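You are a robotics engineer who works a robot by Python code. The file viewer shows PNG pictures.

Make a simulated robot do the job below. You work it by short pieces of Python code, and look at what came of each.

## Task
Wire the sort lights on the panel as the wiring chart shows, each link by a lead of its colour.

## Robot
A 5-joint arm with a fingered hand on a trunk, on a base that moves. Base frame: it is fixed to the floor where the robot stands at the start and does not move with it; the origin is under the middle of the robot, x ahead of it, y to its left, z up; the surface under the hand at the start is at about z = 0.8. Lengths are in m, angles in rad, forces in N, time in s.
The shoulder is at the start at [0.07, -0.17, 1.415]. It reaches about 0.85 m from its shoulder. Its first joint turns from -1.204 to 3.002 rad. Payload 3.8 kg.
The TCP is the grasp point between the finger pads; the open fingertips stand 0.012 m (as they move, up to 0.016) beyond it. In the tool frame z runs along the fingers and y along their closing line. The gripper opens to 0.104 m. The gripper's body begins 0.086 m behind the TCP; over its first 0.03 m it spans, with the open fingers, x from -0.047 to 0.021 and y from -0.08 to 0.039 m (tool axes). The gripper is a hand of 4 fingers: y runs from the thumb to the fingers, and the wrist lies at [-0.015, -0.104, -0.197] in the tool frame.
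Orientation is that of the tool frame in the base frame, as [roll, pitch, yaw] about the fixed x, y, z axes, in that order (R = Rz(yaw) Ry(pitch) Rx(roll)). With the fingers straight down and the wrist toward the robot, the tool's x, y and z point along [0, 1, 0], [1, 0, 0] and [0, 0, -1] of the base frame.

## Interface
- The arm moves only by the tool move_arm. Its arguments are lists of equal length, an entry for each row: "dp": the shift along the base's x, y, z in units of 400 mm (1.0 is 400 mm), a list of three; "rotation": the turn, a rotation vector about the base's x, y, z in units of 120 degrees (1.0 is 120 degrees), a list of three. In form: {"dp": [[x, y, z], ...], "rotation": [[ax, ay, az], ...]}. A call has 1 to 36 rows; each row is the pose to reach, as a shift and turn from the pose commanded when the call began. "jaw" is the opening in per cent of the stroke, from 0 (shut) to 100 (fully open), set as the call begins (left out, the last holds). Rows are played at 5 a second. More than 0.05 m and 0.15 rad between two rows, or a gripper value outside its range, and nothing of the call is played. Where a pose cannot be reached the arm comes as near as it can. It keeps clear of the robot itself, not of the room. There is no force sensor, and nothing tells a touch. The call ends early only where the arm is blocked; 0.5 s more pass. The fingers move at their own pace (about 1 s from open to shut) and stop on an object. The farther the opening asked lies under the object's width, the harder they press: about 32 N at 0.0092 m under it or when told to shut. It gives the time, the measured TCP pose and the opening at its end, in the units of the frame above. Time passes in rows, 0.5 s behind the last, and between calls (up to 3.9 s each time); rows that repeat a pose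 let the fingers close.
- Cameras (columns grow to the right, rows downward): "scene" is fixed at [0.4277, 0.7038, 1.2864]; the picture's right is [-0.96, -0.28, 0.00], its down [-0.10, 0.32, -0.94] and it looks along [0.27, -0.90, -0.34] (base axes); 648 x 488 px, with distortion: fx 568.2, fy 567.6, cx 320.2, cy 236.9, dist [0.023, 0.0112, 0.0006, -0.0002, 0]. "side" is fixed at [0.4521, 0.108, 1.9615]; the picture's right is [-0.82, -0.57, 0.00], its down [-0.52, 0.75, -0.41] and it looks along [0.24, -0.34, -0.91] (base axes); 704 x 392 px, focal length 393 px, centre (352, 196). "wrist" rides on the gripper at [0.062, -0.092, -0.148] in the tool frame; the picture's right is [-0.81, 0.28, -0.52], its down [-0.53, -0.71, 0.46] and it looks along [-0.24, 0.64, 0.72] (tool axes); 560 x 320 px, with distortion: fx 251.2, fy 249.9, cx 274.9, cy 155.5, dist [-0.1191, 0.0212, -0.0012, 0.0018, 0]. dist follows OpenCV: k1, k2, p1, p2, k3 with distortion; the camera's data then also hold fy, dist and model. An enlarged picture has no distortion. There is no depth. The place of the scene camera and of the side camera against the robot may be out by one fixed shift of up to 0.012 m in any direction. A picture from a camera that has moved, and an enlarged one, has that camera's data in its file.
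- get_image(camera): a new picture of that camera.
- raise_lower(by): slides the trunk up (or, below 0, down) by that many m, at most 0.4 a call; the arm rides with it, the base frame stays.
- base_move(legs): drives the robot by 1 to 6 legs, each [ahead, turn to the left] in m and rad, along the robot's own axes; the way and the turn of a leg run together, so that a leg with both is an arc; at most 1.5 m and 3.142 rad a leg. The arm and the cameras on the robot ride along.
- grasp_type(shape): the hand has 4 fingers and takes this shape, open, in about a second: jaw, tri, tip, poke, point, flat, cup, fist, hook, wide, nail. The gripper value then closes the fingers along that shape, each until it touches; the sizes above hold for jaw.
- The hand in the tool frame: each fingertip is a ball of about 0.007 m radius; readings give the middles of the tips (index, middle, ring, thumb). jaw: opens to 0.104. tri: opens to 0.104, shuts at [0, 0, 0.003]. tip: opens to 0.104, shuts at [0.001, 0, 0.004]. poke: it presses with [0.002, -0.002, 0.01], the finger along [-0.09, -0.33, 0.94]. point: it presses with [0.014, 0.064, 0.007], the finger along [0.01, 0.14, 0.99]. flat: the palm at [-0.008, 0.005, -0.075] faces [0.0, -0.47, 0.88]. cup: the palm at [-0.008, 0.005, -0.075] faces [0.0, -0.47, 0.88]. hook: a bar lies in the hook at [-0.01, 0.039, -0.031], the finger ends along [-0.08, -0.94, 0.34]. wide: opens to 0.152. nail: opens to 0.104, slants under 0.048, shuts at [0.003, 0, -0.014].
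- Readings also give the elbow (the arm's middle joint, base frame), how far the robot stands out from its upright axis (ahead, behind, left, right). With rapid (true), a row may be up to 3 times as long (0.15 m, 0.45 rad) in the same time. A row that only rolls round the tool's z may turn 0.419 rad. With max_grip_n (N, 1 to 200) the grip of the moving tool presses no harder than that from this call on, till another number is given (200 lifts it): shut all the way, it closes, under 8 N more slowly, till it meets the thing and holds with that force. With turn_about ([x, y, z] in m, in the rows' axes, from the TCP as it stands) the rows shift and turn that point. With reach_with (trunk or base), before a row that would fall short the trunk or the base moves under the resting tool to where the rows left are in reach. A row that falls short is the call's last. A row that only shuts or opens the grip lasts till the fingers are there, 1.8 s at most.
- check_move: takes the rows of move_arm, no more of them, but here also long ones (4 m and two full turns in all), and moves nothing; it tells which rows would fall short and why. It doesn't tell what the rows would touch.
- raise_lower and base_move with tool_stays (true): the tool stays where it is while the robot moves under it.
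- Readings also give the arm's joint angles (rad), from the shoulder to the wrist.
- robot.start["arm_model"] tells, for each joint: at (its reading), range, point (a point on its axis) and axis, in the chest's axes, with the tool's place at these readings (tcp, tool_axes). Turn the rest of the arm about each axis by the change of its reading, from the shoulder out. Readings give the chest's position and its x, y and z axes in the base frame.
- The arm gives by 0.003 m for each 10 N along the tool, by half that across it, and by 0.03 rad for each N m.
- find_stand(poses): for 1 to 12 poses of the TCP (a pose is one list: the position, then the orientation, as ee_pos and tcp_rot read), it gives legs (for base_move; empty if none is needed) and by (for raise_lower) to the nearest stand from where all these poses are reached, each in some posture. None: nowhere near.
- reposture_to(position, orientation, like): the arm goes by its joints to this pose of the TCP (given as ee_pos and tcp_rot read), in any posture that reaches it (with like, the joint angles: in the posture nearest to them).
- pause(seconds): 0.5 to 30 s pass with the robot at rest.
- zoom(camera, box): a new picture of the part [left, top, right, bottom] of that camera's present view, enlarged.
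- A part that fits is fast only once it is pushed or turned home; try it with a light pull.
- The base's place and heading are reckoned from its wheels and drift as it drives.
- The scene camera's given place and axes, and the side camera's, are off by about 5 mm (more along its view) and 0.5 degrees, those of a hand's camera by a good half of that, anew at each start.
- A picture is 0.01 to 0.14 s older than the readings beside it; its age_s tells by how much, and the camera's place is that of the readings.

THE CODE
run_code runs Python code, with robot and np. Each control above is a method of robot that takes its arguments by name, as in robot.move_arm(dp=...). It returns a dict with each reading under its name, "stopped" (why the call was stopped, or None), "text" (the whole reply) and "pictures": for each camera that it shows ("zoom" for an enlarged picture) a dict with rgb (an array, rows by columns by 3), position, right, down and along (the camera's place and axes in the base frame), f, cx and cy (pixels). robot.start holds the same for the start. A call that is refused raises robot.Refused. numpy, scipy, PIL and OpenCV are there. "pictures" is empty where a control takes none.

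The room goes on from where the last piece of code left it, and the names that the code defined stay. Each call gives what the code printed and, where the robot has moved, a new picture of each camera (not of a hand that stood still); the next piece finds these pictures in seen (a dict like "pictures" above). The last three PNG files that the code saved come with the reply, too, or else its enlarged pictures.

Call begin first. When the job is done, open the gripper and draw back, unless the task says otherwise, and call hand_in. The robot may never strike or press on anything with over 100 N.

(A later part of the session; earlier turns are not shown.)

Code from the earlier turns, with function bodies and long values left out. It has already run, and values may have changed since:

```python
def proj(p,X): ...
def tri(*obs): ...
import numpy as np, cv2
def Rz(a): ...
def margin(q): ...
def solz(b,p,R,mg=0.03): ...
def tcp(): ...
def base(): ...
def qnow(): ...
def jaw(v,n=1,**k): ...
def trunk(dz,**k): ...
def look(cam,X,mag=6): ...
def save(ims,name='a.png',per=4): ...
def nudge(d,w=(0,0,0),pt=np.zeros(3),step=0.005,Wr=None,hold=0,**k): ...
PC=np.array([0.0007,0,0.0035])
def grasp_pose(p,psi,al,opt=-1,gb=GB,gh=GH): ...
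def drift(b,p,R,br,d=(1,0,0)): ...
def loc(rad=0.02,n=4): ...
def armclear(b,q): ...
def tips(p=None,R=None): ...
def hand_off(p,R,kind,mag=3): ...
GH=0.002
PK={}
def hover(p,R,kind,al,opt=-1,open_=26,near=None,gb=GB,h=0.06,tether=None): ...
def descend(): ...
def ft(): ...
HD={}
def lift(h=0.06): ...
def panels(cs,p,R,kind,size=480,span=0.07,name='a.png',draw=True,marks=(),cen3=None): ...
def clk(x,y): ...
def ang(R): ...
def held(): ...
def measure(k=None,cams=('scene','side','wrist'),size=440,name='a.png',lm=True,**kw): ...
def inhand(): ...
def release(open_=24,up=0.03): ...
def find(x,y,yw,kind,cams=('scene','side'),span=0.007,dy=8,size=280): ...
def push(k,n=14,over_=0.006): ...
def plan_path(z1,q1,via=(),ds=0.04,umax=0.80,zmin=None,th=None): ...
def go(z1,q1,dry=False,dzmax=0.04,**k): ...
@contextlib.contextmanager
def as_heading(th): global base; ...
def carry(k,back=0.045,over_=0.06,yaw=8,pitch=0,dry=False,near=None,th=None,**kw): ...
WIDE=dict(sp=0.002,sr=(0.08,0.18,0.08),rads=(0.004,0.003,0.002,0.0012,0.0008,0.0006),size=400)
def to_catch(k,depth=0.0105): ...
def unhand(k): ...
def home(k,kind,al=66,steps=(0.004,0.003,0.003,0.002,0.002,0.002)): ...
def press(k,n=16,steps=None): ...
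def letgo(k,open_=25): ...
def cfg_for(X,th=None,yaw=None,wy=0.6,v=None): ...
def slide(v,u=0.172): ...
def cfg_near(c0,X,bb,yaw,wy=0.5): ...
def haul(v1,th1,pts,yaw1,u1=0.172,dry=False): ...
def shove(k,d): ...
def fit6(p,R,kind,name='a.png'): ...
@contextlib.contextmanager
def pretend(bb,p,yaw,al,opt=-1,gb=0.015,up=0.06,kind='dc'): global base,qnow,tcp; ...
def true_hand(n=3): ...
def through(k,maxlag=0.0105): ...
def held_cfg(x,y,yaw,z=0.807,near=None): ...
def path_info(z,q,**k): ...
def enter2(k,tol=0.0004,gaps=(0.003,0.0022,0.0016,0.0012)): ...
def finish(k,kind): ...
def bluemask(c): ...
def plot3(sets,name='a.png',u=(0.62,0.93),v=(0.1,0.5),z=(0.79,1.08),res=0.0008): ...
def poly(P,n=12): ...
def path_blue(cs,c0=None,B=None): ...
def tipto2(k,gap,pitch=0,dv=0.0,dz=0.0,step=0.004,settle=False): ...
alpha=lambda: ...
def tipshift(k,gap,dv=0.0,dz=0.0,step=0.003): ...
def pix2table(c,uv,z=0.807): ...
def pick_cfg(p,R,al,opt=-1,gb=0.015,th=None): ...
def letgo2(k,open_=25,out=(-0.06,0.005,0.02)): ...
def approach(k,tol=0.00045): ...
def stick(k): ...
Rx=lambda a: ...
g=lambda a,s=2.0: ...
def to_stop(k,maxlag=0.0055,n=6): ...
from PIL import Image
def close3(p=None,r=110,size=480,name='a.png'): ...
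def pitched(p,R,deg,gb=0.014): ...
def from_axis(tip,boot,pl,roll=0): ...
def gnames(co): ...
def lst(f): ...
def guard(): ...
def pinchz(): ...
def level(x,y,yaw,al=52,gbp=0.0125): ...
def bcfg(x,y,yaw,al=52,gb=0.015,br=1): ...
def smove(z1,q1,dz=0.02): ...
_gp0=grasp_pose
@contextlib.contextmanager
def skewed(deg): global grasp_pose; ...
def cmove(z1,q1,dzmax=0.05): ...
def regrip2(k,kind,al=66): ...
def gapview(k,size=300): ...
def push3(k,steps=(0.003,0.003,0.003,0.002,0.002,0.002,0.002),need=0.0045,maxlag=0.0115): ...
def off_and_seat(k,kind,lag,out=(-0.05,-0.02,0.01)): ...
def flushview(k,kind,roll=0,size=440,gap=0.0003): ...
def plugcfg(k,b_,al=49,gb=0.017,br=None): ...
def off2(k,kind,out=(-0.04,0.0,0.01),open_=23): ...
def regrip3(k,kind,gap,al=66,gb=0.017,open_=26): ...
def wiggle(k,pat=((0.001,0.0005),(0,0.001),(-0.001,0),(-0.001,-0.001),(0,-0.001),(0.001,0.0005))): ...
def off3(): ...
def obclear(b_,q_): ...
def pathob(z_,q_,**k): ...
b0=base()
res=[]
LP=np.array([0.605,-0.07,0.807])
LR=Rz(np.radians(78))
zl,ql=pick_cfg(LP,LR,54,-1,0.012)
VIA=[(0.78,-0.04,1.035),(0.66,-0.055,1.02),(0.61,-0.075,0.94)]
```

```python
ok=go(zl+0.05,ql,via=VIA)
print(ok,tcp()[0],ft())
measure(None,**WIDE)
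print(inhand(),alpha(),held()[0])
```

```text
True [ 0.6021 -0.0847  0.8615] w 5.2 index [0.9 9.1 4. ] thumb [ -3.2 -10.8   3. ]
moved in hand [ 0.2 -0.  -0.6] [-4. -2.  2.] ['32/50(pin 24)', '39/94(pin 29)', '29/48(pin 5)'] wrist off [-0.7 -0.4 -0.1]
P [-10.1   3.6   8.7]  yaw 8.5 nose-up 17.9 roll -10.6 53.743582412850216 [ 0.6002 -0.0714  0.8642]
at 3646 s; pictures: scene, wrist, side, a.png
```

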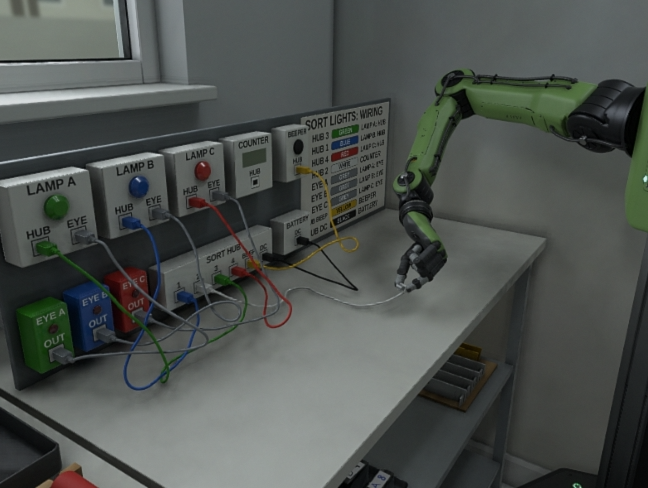

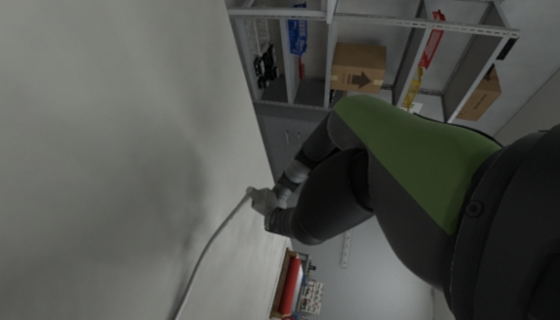

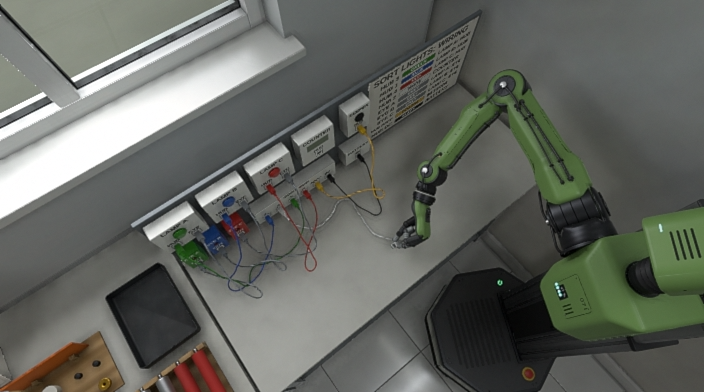

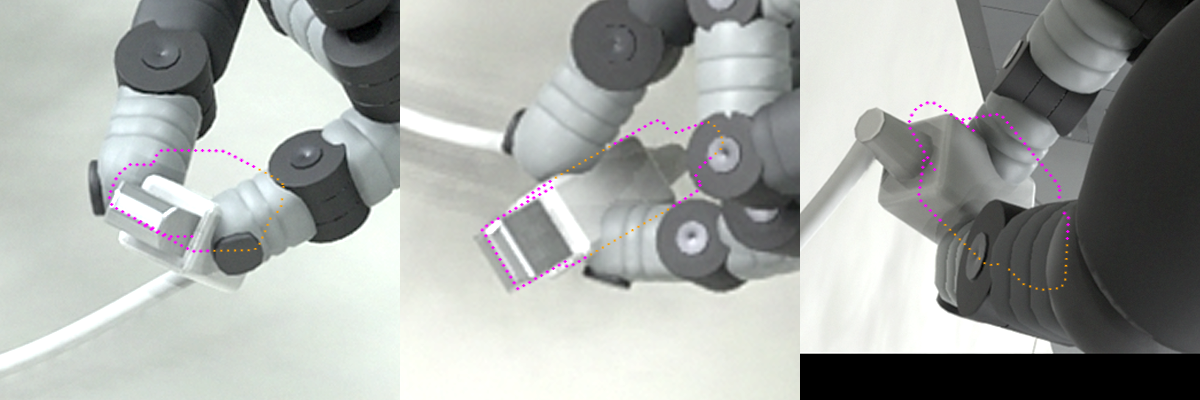

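```python
trunk(-0.034)
print(tcp()[0],ft())
close3(tcp()[0],r=130)
```

```text
[ 0.6013 -0.0842  0.8279] w 6.6 index [ 2.7 11.1  3.7] thumb [  0.3 -10.3   2.8]
at 3652 s; pictures: scene, wrist, side, a.png
```

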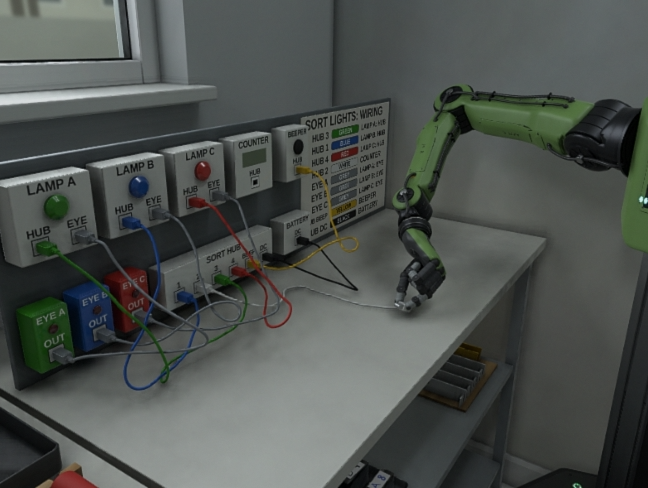

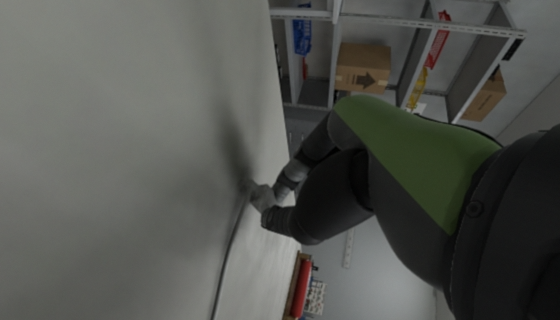

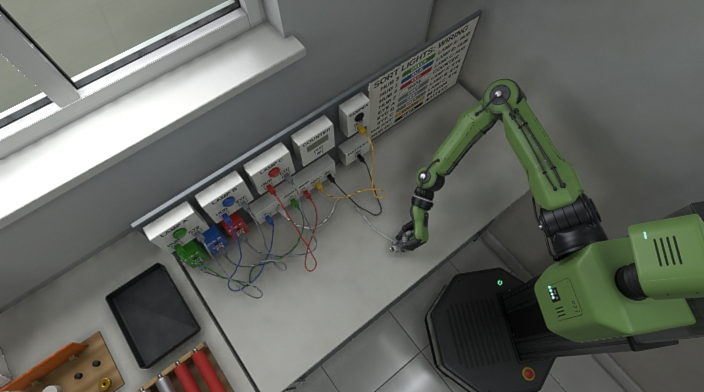

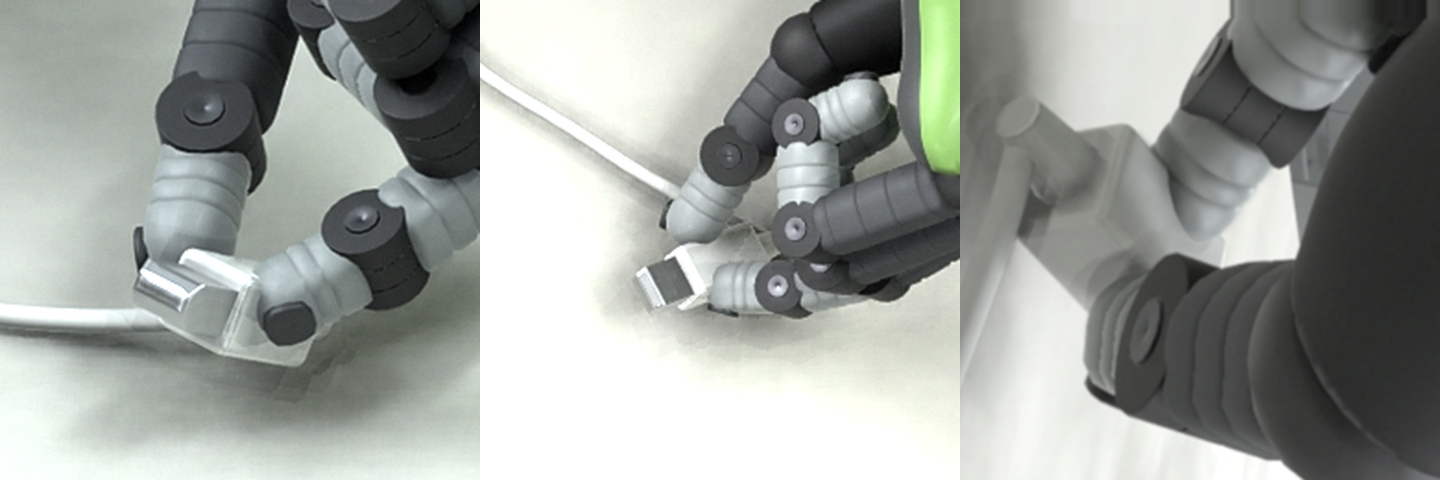

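```python
trunk(-0.007)
hd=np.array([np.cos(np.radians(80)),np.sin(np.radians(80)),0])
nudge(0.004*hd+np.array([0,0,-0.007]),step=0.002)
print(tcp()[0],ft())
close3(tcp()[0],r=130)
```

```text
[ 0.6026 -0.0808  0.8136] w 5.2 index [0.7 9.2 2.7] thumb [-1.9 -7.9  3.1]
at 3658 s; pictures: scene, wrist, side, a.png
```

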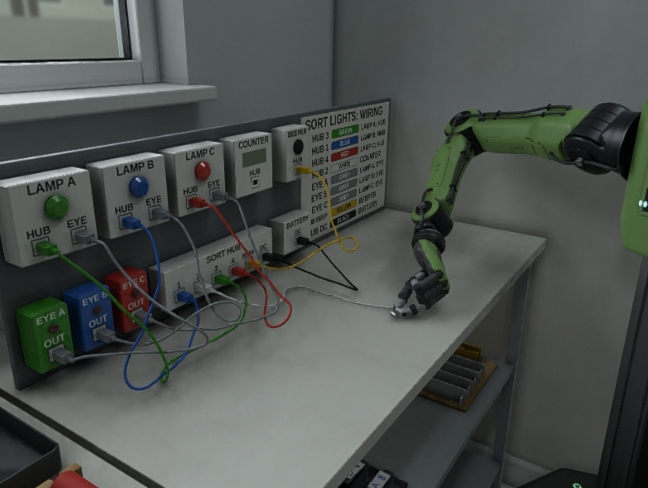

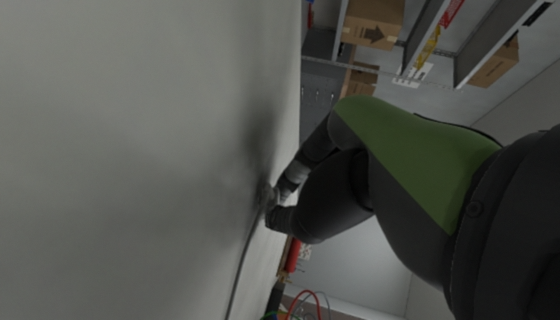

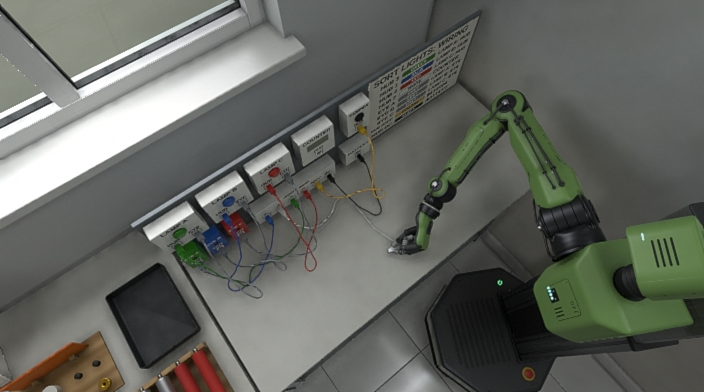

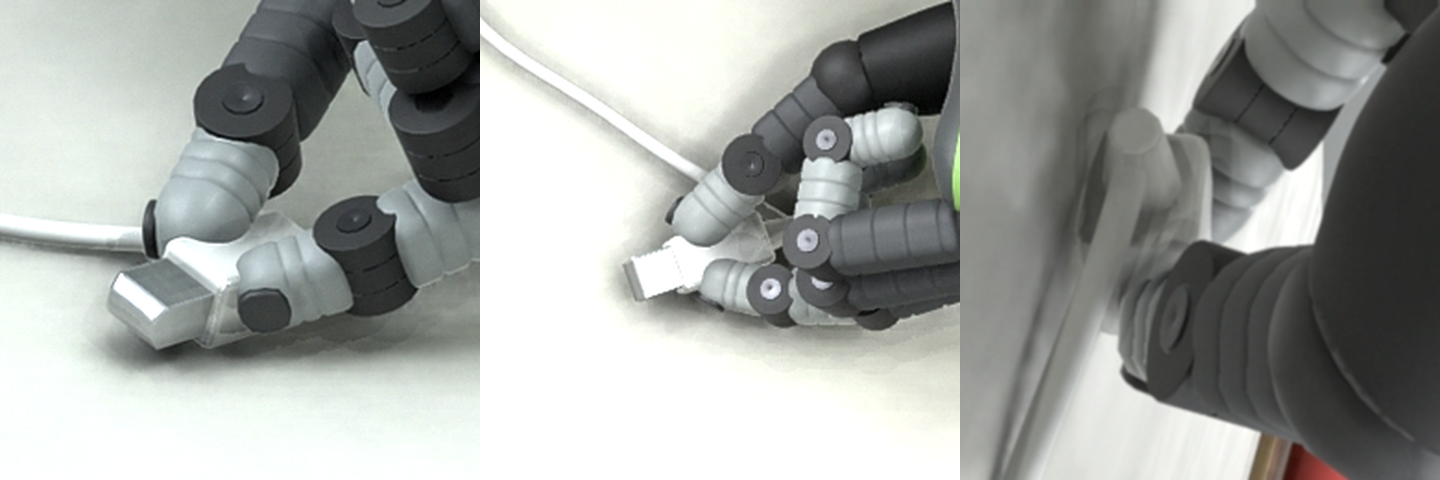

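```python
p0,R0=tcp(); print(p0, alpha(), qnow(), 'y-axis',R0[:,1], 'z', R0[:,2])
cs=[look('scene',p0,6),look('side',p0,6)]
cs.append(HD['cs'][2]) if False else None
panels(cs,p0,np.eye(3),'usb',size=700,span=0.06,draw=False,cen3=p0+np.array([0,0.008,-0.004]))
```

```text
[ 0.6026 -0.0808  0.8136] 59.68783173805909 [-0.663  1.492  2.187  0.113 -0.211] y-axis [-0.9246  0.38   -0.0256] z [ 0.34    0.7935 -0.5047]
at 3658 s; pictures: a.png
```

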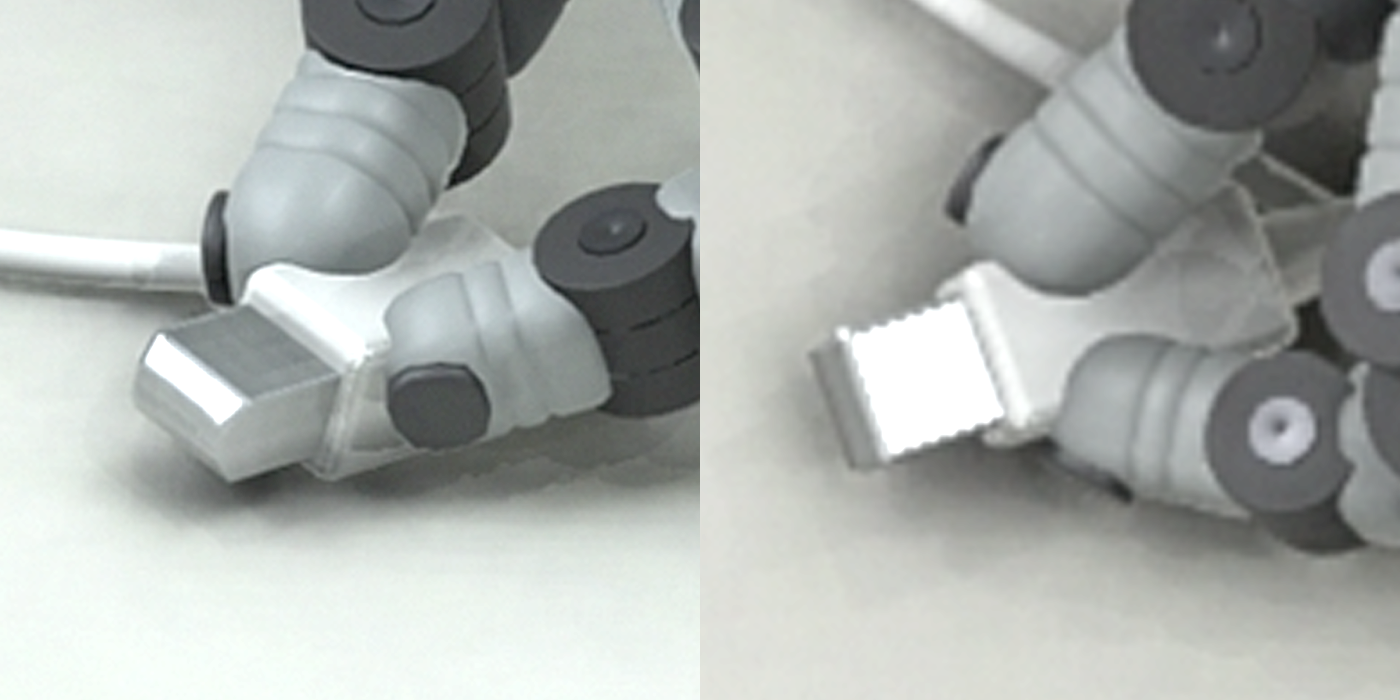

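```python
A_=tri(clk(243,305),clk(965,298)); B_=tri(clk(343,375),clk(1005,420)); C_=tri(clk(160,333),clk(848,330)); D_=tri(clk(245,398),clk(888,463))
for x in (A_,B_,C_,D_): print(x)
ex=(C_[0]+D_[0]-A_[0]-B_[0]); ex/=np.linalg.norm(ex)
ey=(B_[0]+D_[0]-A_[0]-C_[0]); ey-=ex*(ey@ex); ey/=np.linalg.norm(ey)
Rp=np.c_[ex,ey,np.cross(ex,ey)]
pp=(A_[0]+B_[0])/2-0.004*Rp[:,2]
print(pp,ang(Rp))
panels(cs,pp,Rp,'usb',size=700,span=0.06,cen3=p0+np.array([0,0.008,-0.004]))
```

```text
(array([ 0.6104, -0.0689,  0.8131]), np.float64(0.0004944721650575012))
(array([ 0.5998, -0.0654,  0.8112]), np.float64(0.00012609805983544096))
(array([ 0.6139, -0.0592,  0.8136]), np.float64(5.108446066711299e-05))
(array([ 0.6032, -0.0545,  0.8125]), np.float64(0.0002962279583507132))
[ 0.6057 -0.067   0.8082] yaw 71.6 nose-up 4.7 roll -7.8
at 3658 s; pictures: a.png
```

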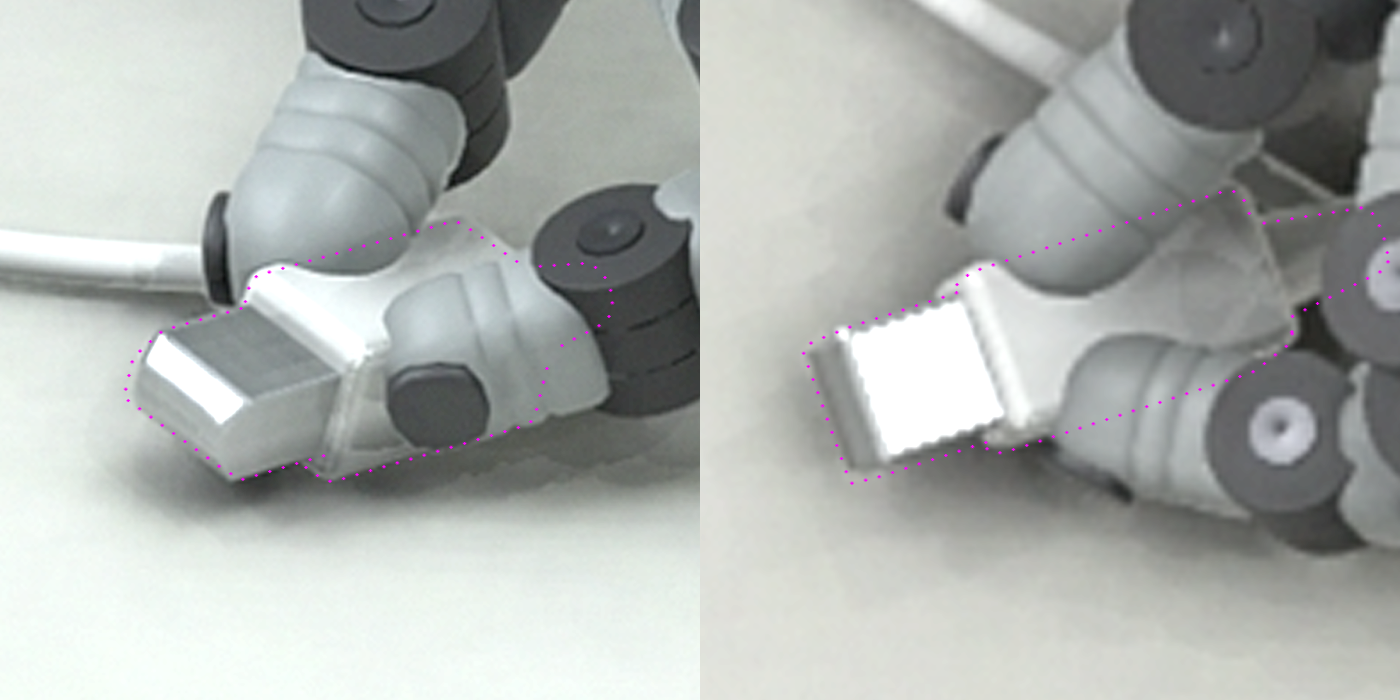

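```python
jaw(12,3); jaw(26,3)
lift(0.022)
lst(find); lst(fit6)
out=find(0.6057,-0.067,71.6,'usb')
print(out[0], ang(out[1]))
```

```text
3: cams get_iter c swap build_list swap get_iter to L4 =>c look + NULL c, x y 0.807 build_list c 'wrist' bool(!=) to L2 6 to L3 3 call list_append to L1 end_for pop_top =>cs =>c tcp + NULL call unpack_sequence ph, Rh 
4: cs get_iter to L6 =>c finger_mask + NULL c, ph Rh call pop_top to L5 end_for pop_top 
5: locate + NULL cs, x y, yw kind, span dy call unpack_sequence p, R =>q print + NULL 'plug' p round + NULL yawd + NULL R call 1 call q call pop_top p, R cs get_iter c swap build_list swap get_iter to L8 =>c over + NULL c, p R, kind size ('size',) call_kw list_append to L7 end_for pop_top swap =>c build_tuple return_value 
None: swap pop_top 
3: swap =>c reraise 
None: swap pop_top 
5: swap =>c reraise

2: ('scene', 'side') get_iter c swap build_list swap get_iter to L2 =>c look + NULL c, p 0.012 R None None build_slice 0 build_tuple binary_subscr * - 12 call list_append to L1 end_for pop_top =>cs =>c 
3: zip + NULL cs ('scene', 'side') call get_iter to L4 unpack_sequence c, n n, c 'cam' store_subscr c setdefault + NULL|self 'mask' np ones + NULL|self c 'rgb' binary_subscr shape None 2 binary_slice np uint8 call call pop_top to L3 end_for pop_top 
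4: fitheld + NULL cs, p R, kind 0.003 (0.4, 0.2, 0.2) ('sp', 'sr') call_kw unpack_sequence p6, R6 cs2, q =>wo print + NULL 'fit6' p6 ang + NULL R6 call q call pop_top panels + NULL cs2, p6 R6, kind 400 name ('size', 'name') call_kw pop_top p6, R6 build_tuple return_value 
None: swap pop_top 
2: swap =>c reraise
plug [ 0.6055 -0.0669  0.807 ] 71.6 [0.66, 0.49]
[ 0.6055 -0.0669  0.807 ] yaw 71.6 nose-up -0.0 roll 0.0
at 3661 s; pictures: scene, wrist, side, 7027_zoom.png, 7028_zoom.png
```

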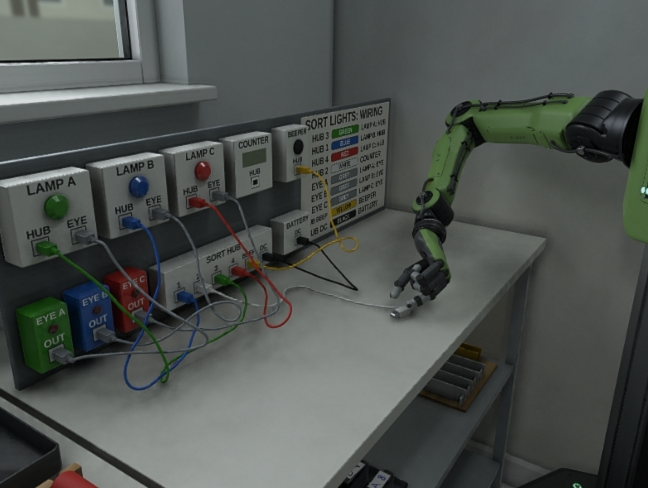

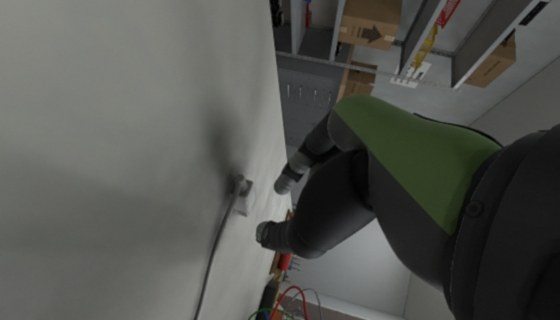

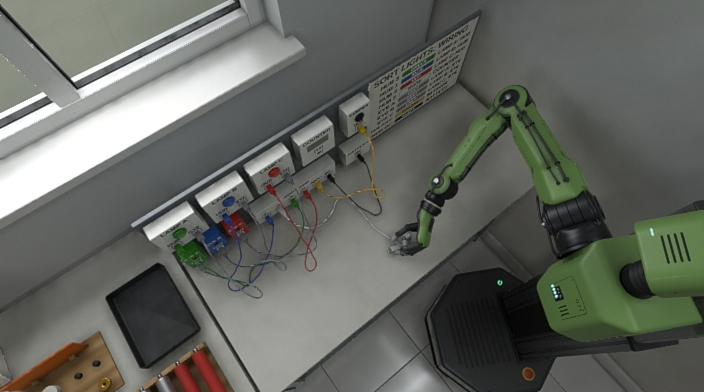

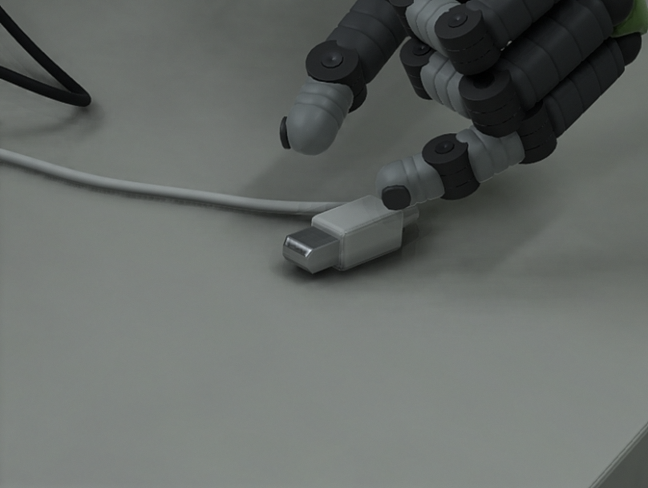

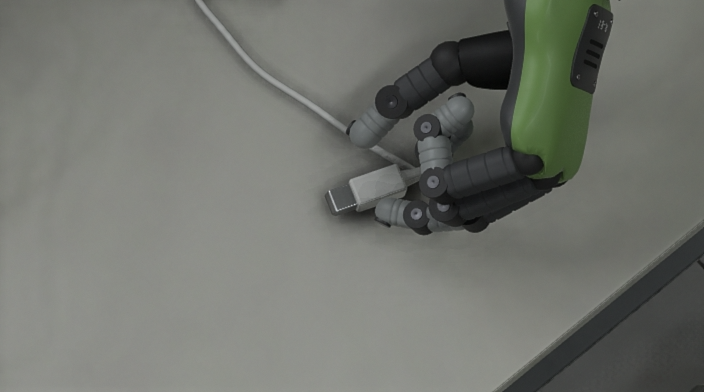

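```python
wp,Rw=out[0],out[1]
wp6,Rw6=fit6(wp,Rw,'usb',name='b.png')
c=look('side',wp-0.02*Rw[:,0],8)
n=600; res_=0.00015
ii,jj=np.meshgrid(np.arange(n),np.arange(n))
X=wp[None,None,:]+((n*0.3-jj)*res_)[...,None]*Rw[:,0]+((n/2-ii)*res_)[...,None]*Rw[:,1]; X[...,2]=0.805
uv=proj(c,X.reshape(-1,3)).reshape(n,n,2).astype(np.float32)
im=np.ascontiguousarray(g(cv2.remap(np.asarray(c['rgb']).astype(np.uint8),uv[...,0],uv[...,1],cv2.INTER_CUBIC)))
for op in (26,20):
  for s in (-1,1):
    cv2.circle(im,(int(n/2-s*(op*0.00104/2+0.007)/res_),int(n*0.3+0.020/res_)),int(0.007/res_),(255,0,255) if op==26 else (0,160,255),1)
Image.fromarray(im).save('a.png')
for al_ in (52,54,56,58):
    try: print(al_,pick_cfg(wp,Rw,al_,-1,0.020))
    except Exception as e: print(al_,'x',e)
print(PC, base())
```

```text
fit6 [ 0.6055 -0.0673  0.8067] yaw 70.7 nose-up -0.9 roll 1.9 ['130/145(pin 39)', '117/145(pin 32)']
52 x max() iterable argument is empty
54 x max() iterable argument is empty
56 x max() iterable argument is empty
58 x max() iterable argument is empty
[0.0007 0.     0.0035] [ 0.1769 -0.3373  1.069   1.1328]
at 3661 s; pictures: b.png, a.png
```

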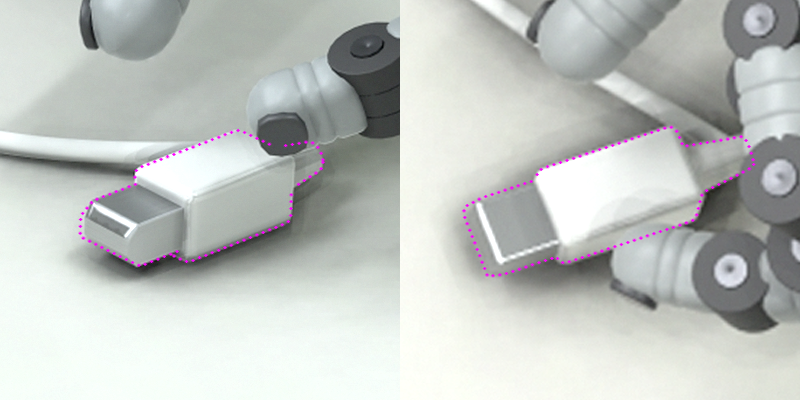

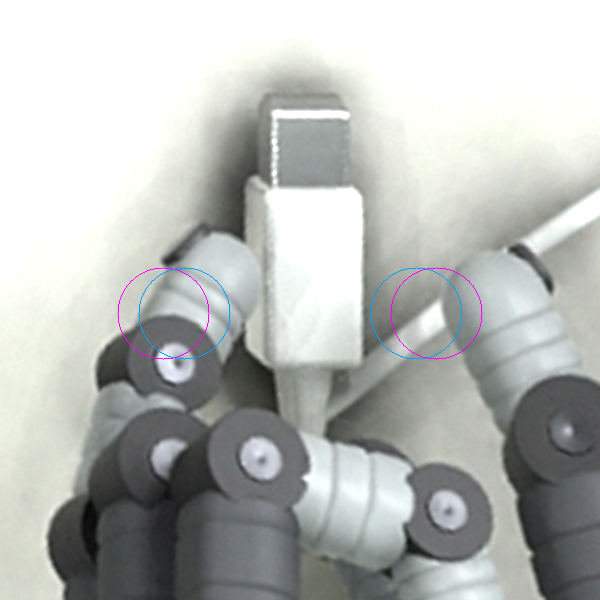

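```python
wp=np.array([0.6055,-0.0671,0.807]); Rw=Rz(np.radians(71))
b0=base()
for al_ in (52,56):
  for thd in (48,50,52,54,56,58,60):
    gp_,gR_=grasp_pose(wp,np.radians(71),np.radians(al_),-1,0.018,GH)
    b=np.array([b0[0],b0[1],np.radians(thd)])
    S=[s for s in solz(b,gp_,gR_,0.04) if s[0]>0.93]
    print(al_,thd,[(round(s[0],3),s[1].round(2).tolist(),armclear(np.r_[b,s[0]],s[1]).tolist(), round(float(drift(np.r_[b,s[0]],gp_,gR_,s[2],d=(np.cos(1.24),np.sin(1.24),0))),2)) for s in S])
```

```text
52 48 []
52 50 []
52 52 []
52 54 [(0.98, [-0.37, 1.95, 2.27, 0.26, 0.33], [0.021, 0.114, 0.122, 0.088], 12.71)]
52 56 [(1.033, [-0.51, 1.84, 2.25, 0.21, 0.18], [0.021, 0.122, 0.125, 0.088], 18.57)]
52 58 [(1.069, [-0.6, 1.76, 2.21, 0.19, 0.07], [0.021, 0.127, 0.127, 0.088], nan)]
52 60 []
56 48 []
56 50 []
56 52 []
56 54 [(0.99, [-0.4, 1.86, 2.28, 0.22, 0.21], [0.015, 0.102, 0.11, 0.077], 18.11)]
56 56 [(1.037, [-0.52, 1.76, 2.25, 0.2, 0.07], [0.015, 0.108, 0.112, 0.077], nan)]
56 58 [(1.071, [-0.6, 1.68, 2.21, 0.19, -0.02], [0.015, 0.112, 0.114, 0.077], nan)]
56 60 []
at 3661 s; pictures: none, as the robot has not moved
```

```python
cen=wp-0.019*Rw[:,0]
for yw in (71,74,77):
 for al_ in (53,):
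  for thd in (52,54,56,58,60,61.25):
    ps=np.radians(yw); pf=cen+0.019*np.array([np.cos(ps),np.sin(ps),0])
    gp_,gR_=grasp_pose(pf,ps,np.radians(al_),-1,0.019,GH)
    b=np.array([b0[0],b0[1],np.radians(thd)])
    S=[s for s in solz(b,gp_,gR_,0.04) if s[0]>0.93]
    print(yw,al_,thd,[(round(s[0],3),s[1].round(2).tolist(),armclear(np.r_[b,s[0]],s[1]).tolist(), round(float(obclear(np.r_[b,s[0]],s[1])),3), round(float(drift(np.r_[b,s[0]],gp_,gR_,s[2],d=(np.cos(1.24),np.sin(1.24),0))),2)) for s in S])
try: lst(skewed.__wrapped__)
except Exception as e: print(e)
lst(hand_off)
```

```text
71 53 52 []
71 53 54 [(0.987, [-0.39, 1.92, 2.27, 0.24, 0.28], [0.021, 0.111, 0.12, 0.085], 0.093, 13.94)]
71 53 56 [(1.036, [-0.52, 1.82, 2.25, 0.2, 0.14], [0.021, 0.118, 0.122, 0.085], 0.093, nan)]
71 53 58 [(1.071, [-0.6, 1.74, 2.21, 0.19, 0.04], [0.021, 0.122, 0.124, 0.085], 0.093, nan)]
71 53 60 [(1.1, [-0.66, 1.66, 2.18, 0.19, -0.04], [0.021, 0.126, 0.125, 0.085], 0.093, nan)]
71 53 61.25 []
74 53 52 []
74 53 54 [(0.977, [-0.37, 1.94, 2.24, 0.33, 0.29], [0.021, 0.112, 0.119, 0.085], 0.088, 12.81)]
74 53 56 [(1.031, [-0.51, 1.84, 2.22, 0.28, 0.14], [0.021, 0.121, 0.123, 0.085], 0.088, 18.47)]
74 53 58 [(1.068, [-0.6, 1.76, 2.18, 0.26, 0.04], [0.021, 0.127, 0.125, 0.085], 0.088, nan)]
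74 53 60 []
74 53 61.25 []
77 53 52 []
77 53 54 [(0.962, [-0.34, 1.97, 2.21, 0.42, 0.3], [0.021, 0.114, 0.118, 0.085], 0.082, 11.65)]
77 53 56 [(1.025, [-0.5, 1.87, 2.19, 0.36, 0.13], [0.021, 0.125, 0.123, 0.085], 0.082, 15.65)]
77 53 58 [(1.063, [-0.59, 1.79, 2.16, 0.33, 0.03], [0.021, 0.132, 0.126, 0.085], 0.082, nan)]
77 53 60 [(1.093, [-0.66, 1.72, 2.12, 0.33, -0.05], [0.021, 0.138, 0.127, 0.085], 0.082, nan)]
77 53 61.25 []
deg 
2: return_generator pop_top 
5: (-1, 0.017, 0.0015) deg build_tuple <code object gp2 at 0x55ffdd743610, file "code318", line 5> make_function closure defaults =>gp2 
8: gp2 =>grasp_pose 
9: None yield_value pop_top 
10: _gp0 =>grasp_pose None 
None: push_exc_info 
10: _gp0 =>grasp_pose reraise 
None: copy pop_except reraise INTRINSIC_STOPITERATION_ERROR reraise
p 
15: look + NULL 'wrist' p 0.008 R None None build_slice 0 build_tuple binary_subscr * - mag call =>c 
16: locate + NULL c build_list p 0 binary_subscr p 1 binary_subscr yawd + NULL R call kind 0.005 0 call unpack_sequence p1, R1 =>q 
17: fitplug + NULL c build_list p1, R kind 'pos' (0.001, 0.0006, 0.0005) p build_tuple <code object <lambda> at 0x7f74007fbee0, file "<string>", line 17> make_function closure ('rads', 'prior') call_kw unpack_sequence p2, R2 D, q 
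18: p p2 - c, p2 q build_tuple return_value
at 3661 s; pictures: none, as the robot has not moved
```

```python
guard()
lift(0.028)
zl,ql=pick_cfg(wp,Rw,53,-1,0.019,th=55)
pathob(zl+0.055,ql,th=55)
assert go(zl+0.055,ql,th=55)
loc(0.008,3)
print(base(), pick_cfg(wp,Rw,53,-1,0.019))
```

```text
clear 0.052 ob [0.11 0.11 0.11 0.11]
[[ 0.6   0.6   0.6   0.6 ]
 [-0.08 -0.08 -0.09 -0.09]
 [ 0.86  0.86  0.87  0.87]]
lean [58, 57, 58, 53]
z [1.13 1.11 1.07 1.07]
margin [0.3  0.27 0.24 0.25]
loc: too few 0
[ 0.1772 -0.3381  0.9587  1.0691] (1.0097716079347943, array([-0.4518,  1.8757,  2.2643,  0.2196,  0.2186]))
at 3671 s; pictures: scene, wrist, side
```

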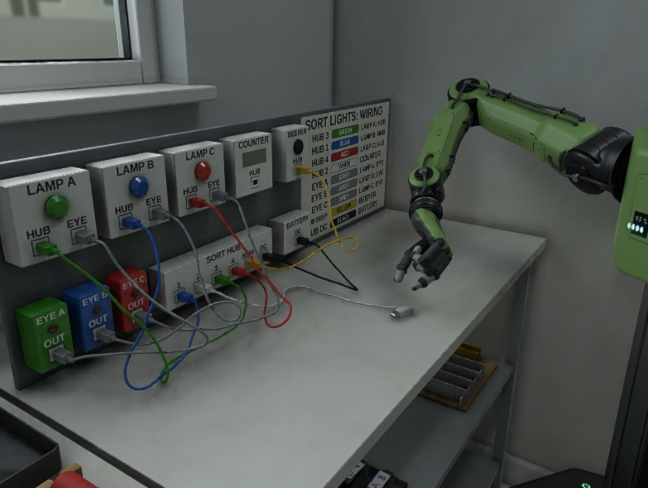

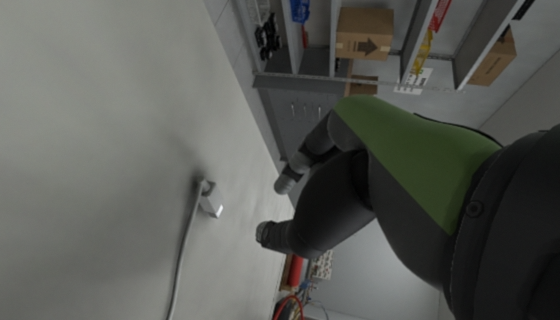

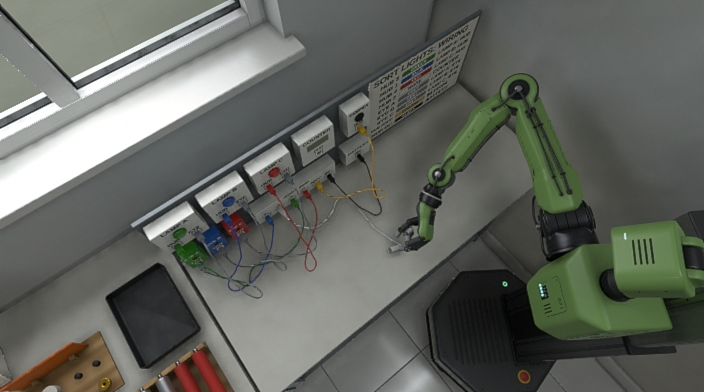

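```python
ims=hover(wp,Rw,'usb',53,-1,open_=19,gb=0.019,h=0.04)
save(ims,'a.png')
print(ft())
p0,R0=tcp()
cs=[look('scene',p0,8),look('side',p0,8)]
panels(cs,wp,Rw,'usb',size=700,span=0.07,cen3=p0+np.array([0,0.004,-0.012]),name='b.png',marks=list(tips()))
print(tips())
```

```text
pick cfg 1.01 [-0.4518  1.8757  2.2643  0.2196  0.2186] [0.021 0.114 0.121 0.085]
off [-1.2244 -1.7646  0.6889] [0.66] (array([-1.2,  1.1, -0.6]), array([-0.16,  0.08, -0.07]))
w 20.9 index [-0.2 17.1  4.6] thumb [  0.1 -17.9   3.2]
[[ 0.5824 -0.077   0.8305]
 [ 0.6151 -0.0897  0.8311]]
at 3676 s; pictures: scene, wrist, side, a.png, b.png
```

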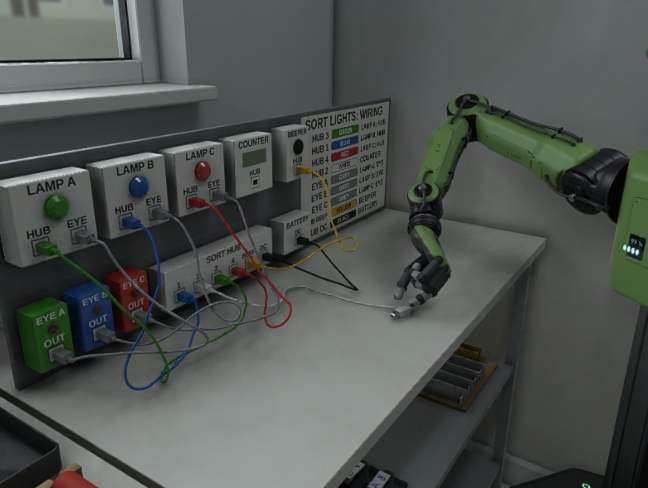

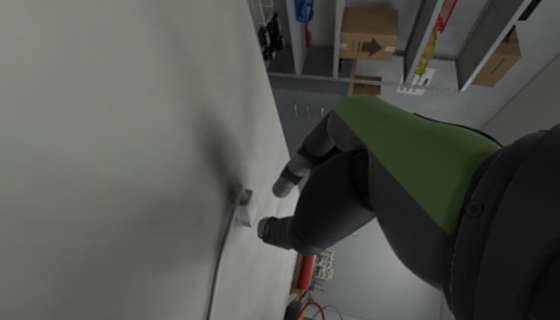

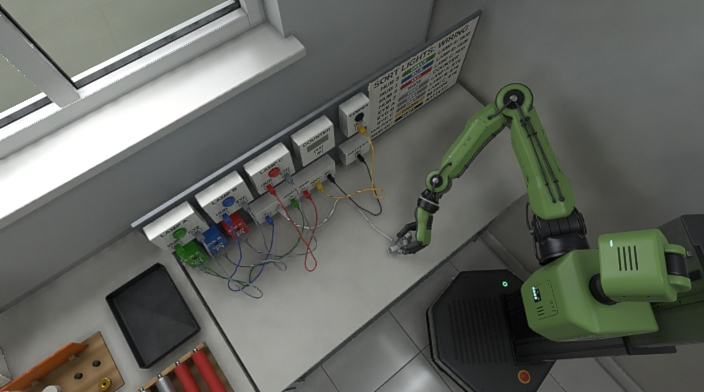

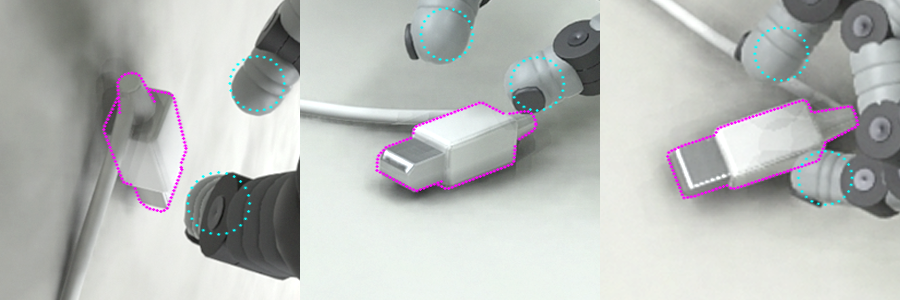

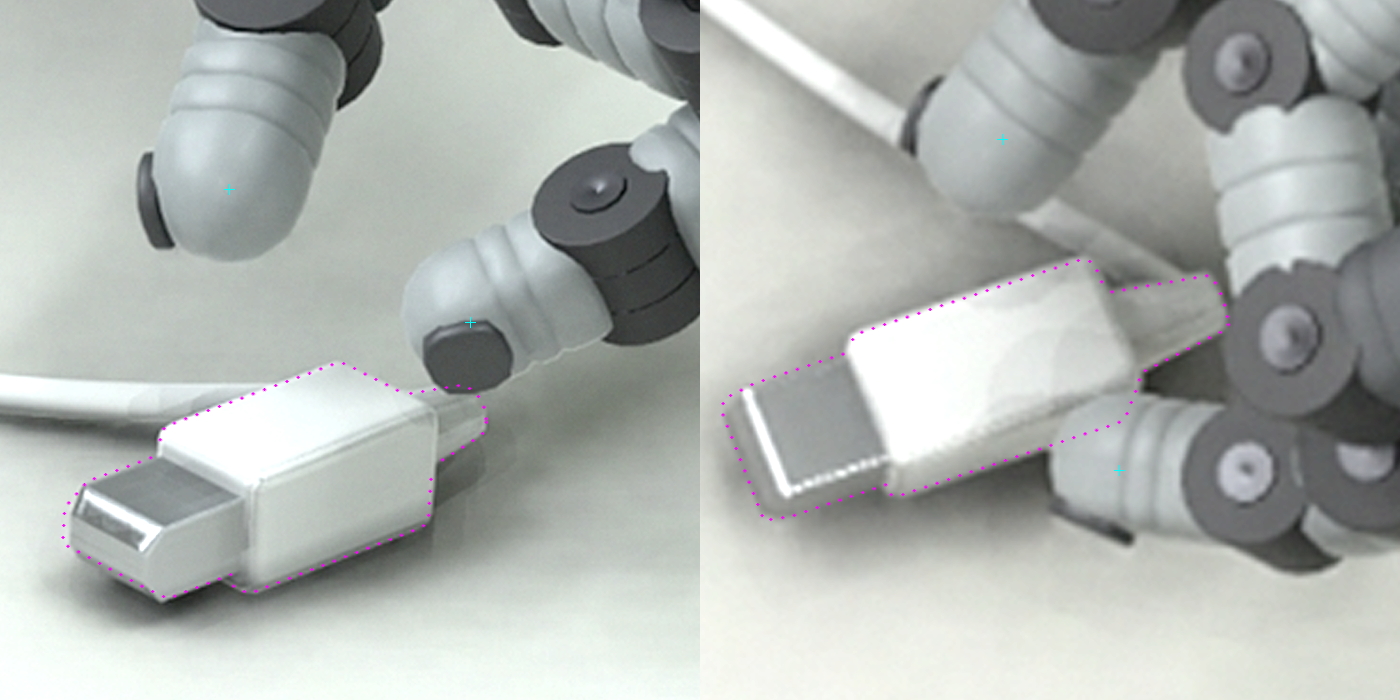

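```python
PK['off']=np.array([0,0,0.0002])
PK['gp']=PK['gp']-0.0005*Rw[:,0]+0.0007*Rw[:,1]-np.array([0,0,0.0003])
descend()
print(tips(), alpha())
p0,R0=tcp()
close3(wp-0.015*Rw[:,0],r=100)
```

```text
down (array([ 1.3, -0.3, -1.3]), array([-0.68,  0.85,  0.72]))
[[ 0.584  -0.0789  0.8074]
 [ 0.6172 -0.0901  0.8099]] 52.088007229042205
at 3679 s; pictures: scene, wrist, side, a.png
```

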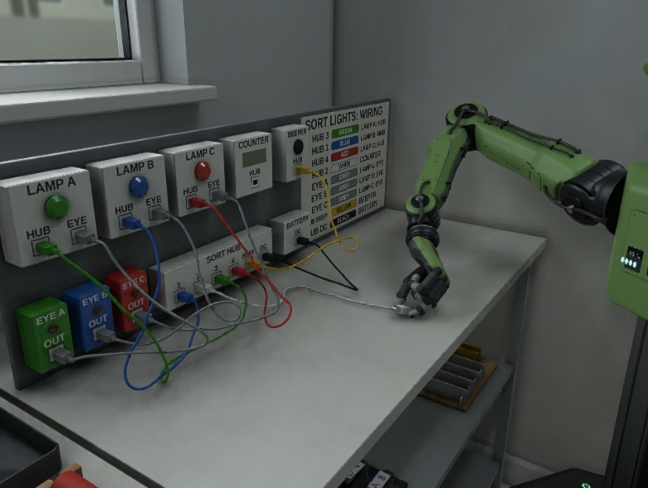

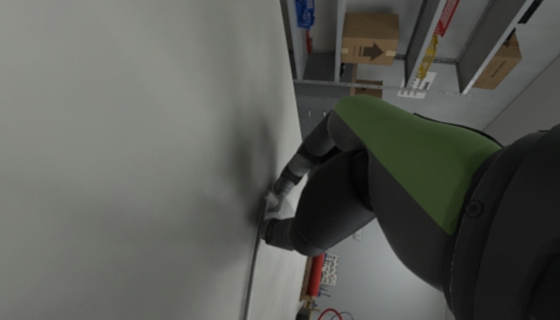

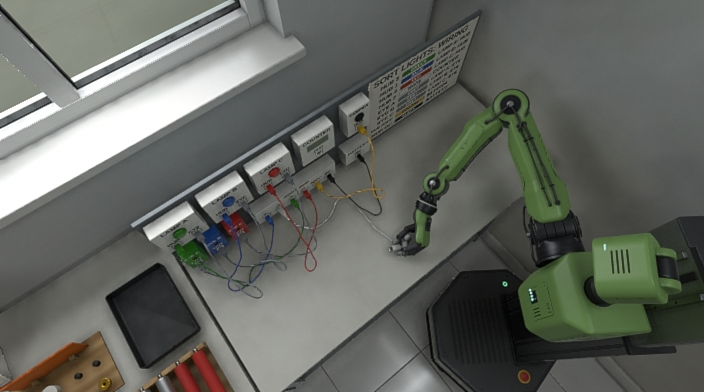

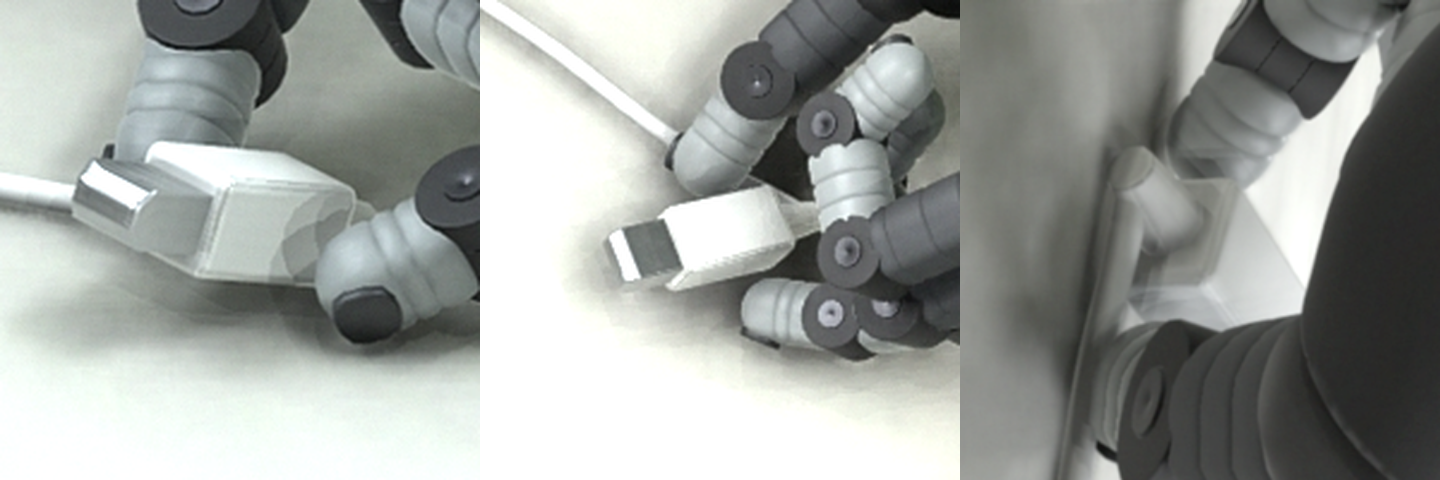

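```python
trunk(0.008)
close3(wp-0.015*Rw[:,0],r=100)
res=[]
b0=base()
for x in (0.58,0.61,0.64,0.67):
  for y in (-0.12,-0.08,-0.04,0.0,0.04):
    for yw in (70,80,90,100,110):
      ps=np.radians(yw); e=np.array([np.cos(ps),np.sin(ps),0])
      gp_,gR_=grasp_pose(np.array([x,y,0.807]),ps,np.radians(54),-1,0.020,GH)
      bt=np.array([x,y,0])-0.038*e
      ca=yw-np.degrees(np.arctan2(-0.03-bt[1],0.76-bt[0]))
      if ca<72: continue
      for thd in (55,59,63,67,71,75):
        b=np.array([b0[0],b0[1],np.radians(thd)])
        for s in solz(b,gp_,gR_,0.15):
            if s[0]<0.96 or s[2]!=1: continue
            bb=np.r_[b,s[0]]
            res.append((x,y,yw,int(ca),thd,round(s[0],3),s[1].round(2).tolist(),round(float(np.min(armclear(bb,s[1]))),3),round(float(obclear(bb,s[1])),3),round(float(drift(bb,gp_,gR_,1,d=e)),1)))
res=[r for r in res if r[8]>0.03 and r[9]==r[9]]
res.sort(key=lambda r:r[9])
for r in res[:30]: print(r)
```

```text
(0.58, -0.12, 110, 73, 55, 0.998, [-0.57, 2.06, 1.93, 1.07, -0.15], 0.02, 0.04, 5.9)
(0.58, -0.12, 110, 73, 59, 1.084, [-0.8, 1.97, 1.86, 0.98, -0.34], 0.02, 0.04, 6.3)
(0.58, -0.12, 110, 73, 63, 1.13, [-0.91, 1.88, 1.8, 0.96, -0.44], 0.02, 0.04, 7.0)
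(0.58, -0.12, 110, 73, 67, 1.163, [-0.99, 1.8, 1.75, 0.95, -0.51], 0.02, 0.04, 8.3)
(0.58, -0.08, 100, 73, 59, 1.043, [-0.62, 1.93, 1.99, 0.8, -0.12], 0.02, 0.045, 9.6)
(0.58, -0.04, 90, 75, 59, 0.967, [-0.37, 1.96, 2.12, 0.61, 0.19], 0.02, 0.044, 11.2)
(0.58, -0.08, 100, 73, 63, 1.104, [-0.77, 1.83, 1.92, 0.76, -0.26], 0.02, 0.045, 12.1)
(0.58, 0.04, 70, 80, 67, 0.979, [-0.36, 1.91, 2.28, 0.03, 0.4], 0.02, 0.071, 12.4)
(0.58, 0.04, 80, 89, 67, 0.97, [-0.35, 1.92, 2.16, 0.31, 0.34], 0.02, 0.039, 12.5)
(0.58, 0.0, 80, 77, 63, 0.993, [-0.41, 1.89, 2.2, 0.31, 0.24], 0.02, 0.05, 14.6)
(0.61, 0.04, 70, 81, 67, 1.0, [-0.41, 1.85, 2.18, 0.12, 0.33], 0.02, 0.043, 14.7)
(0.58, -0.04, 90, 75, 63, 1.067, [-0.62, 1.81, 2.06, 0.54, -0.06], 0.02, 0.044, 18.9)
at 3680 s; pictures: scene, wrist, side, a.png
```

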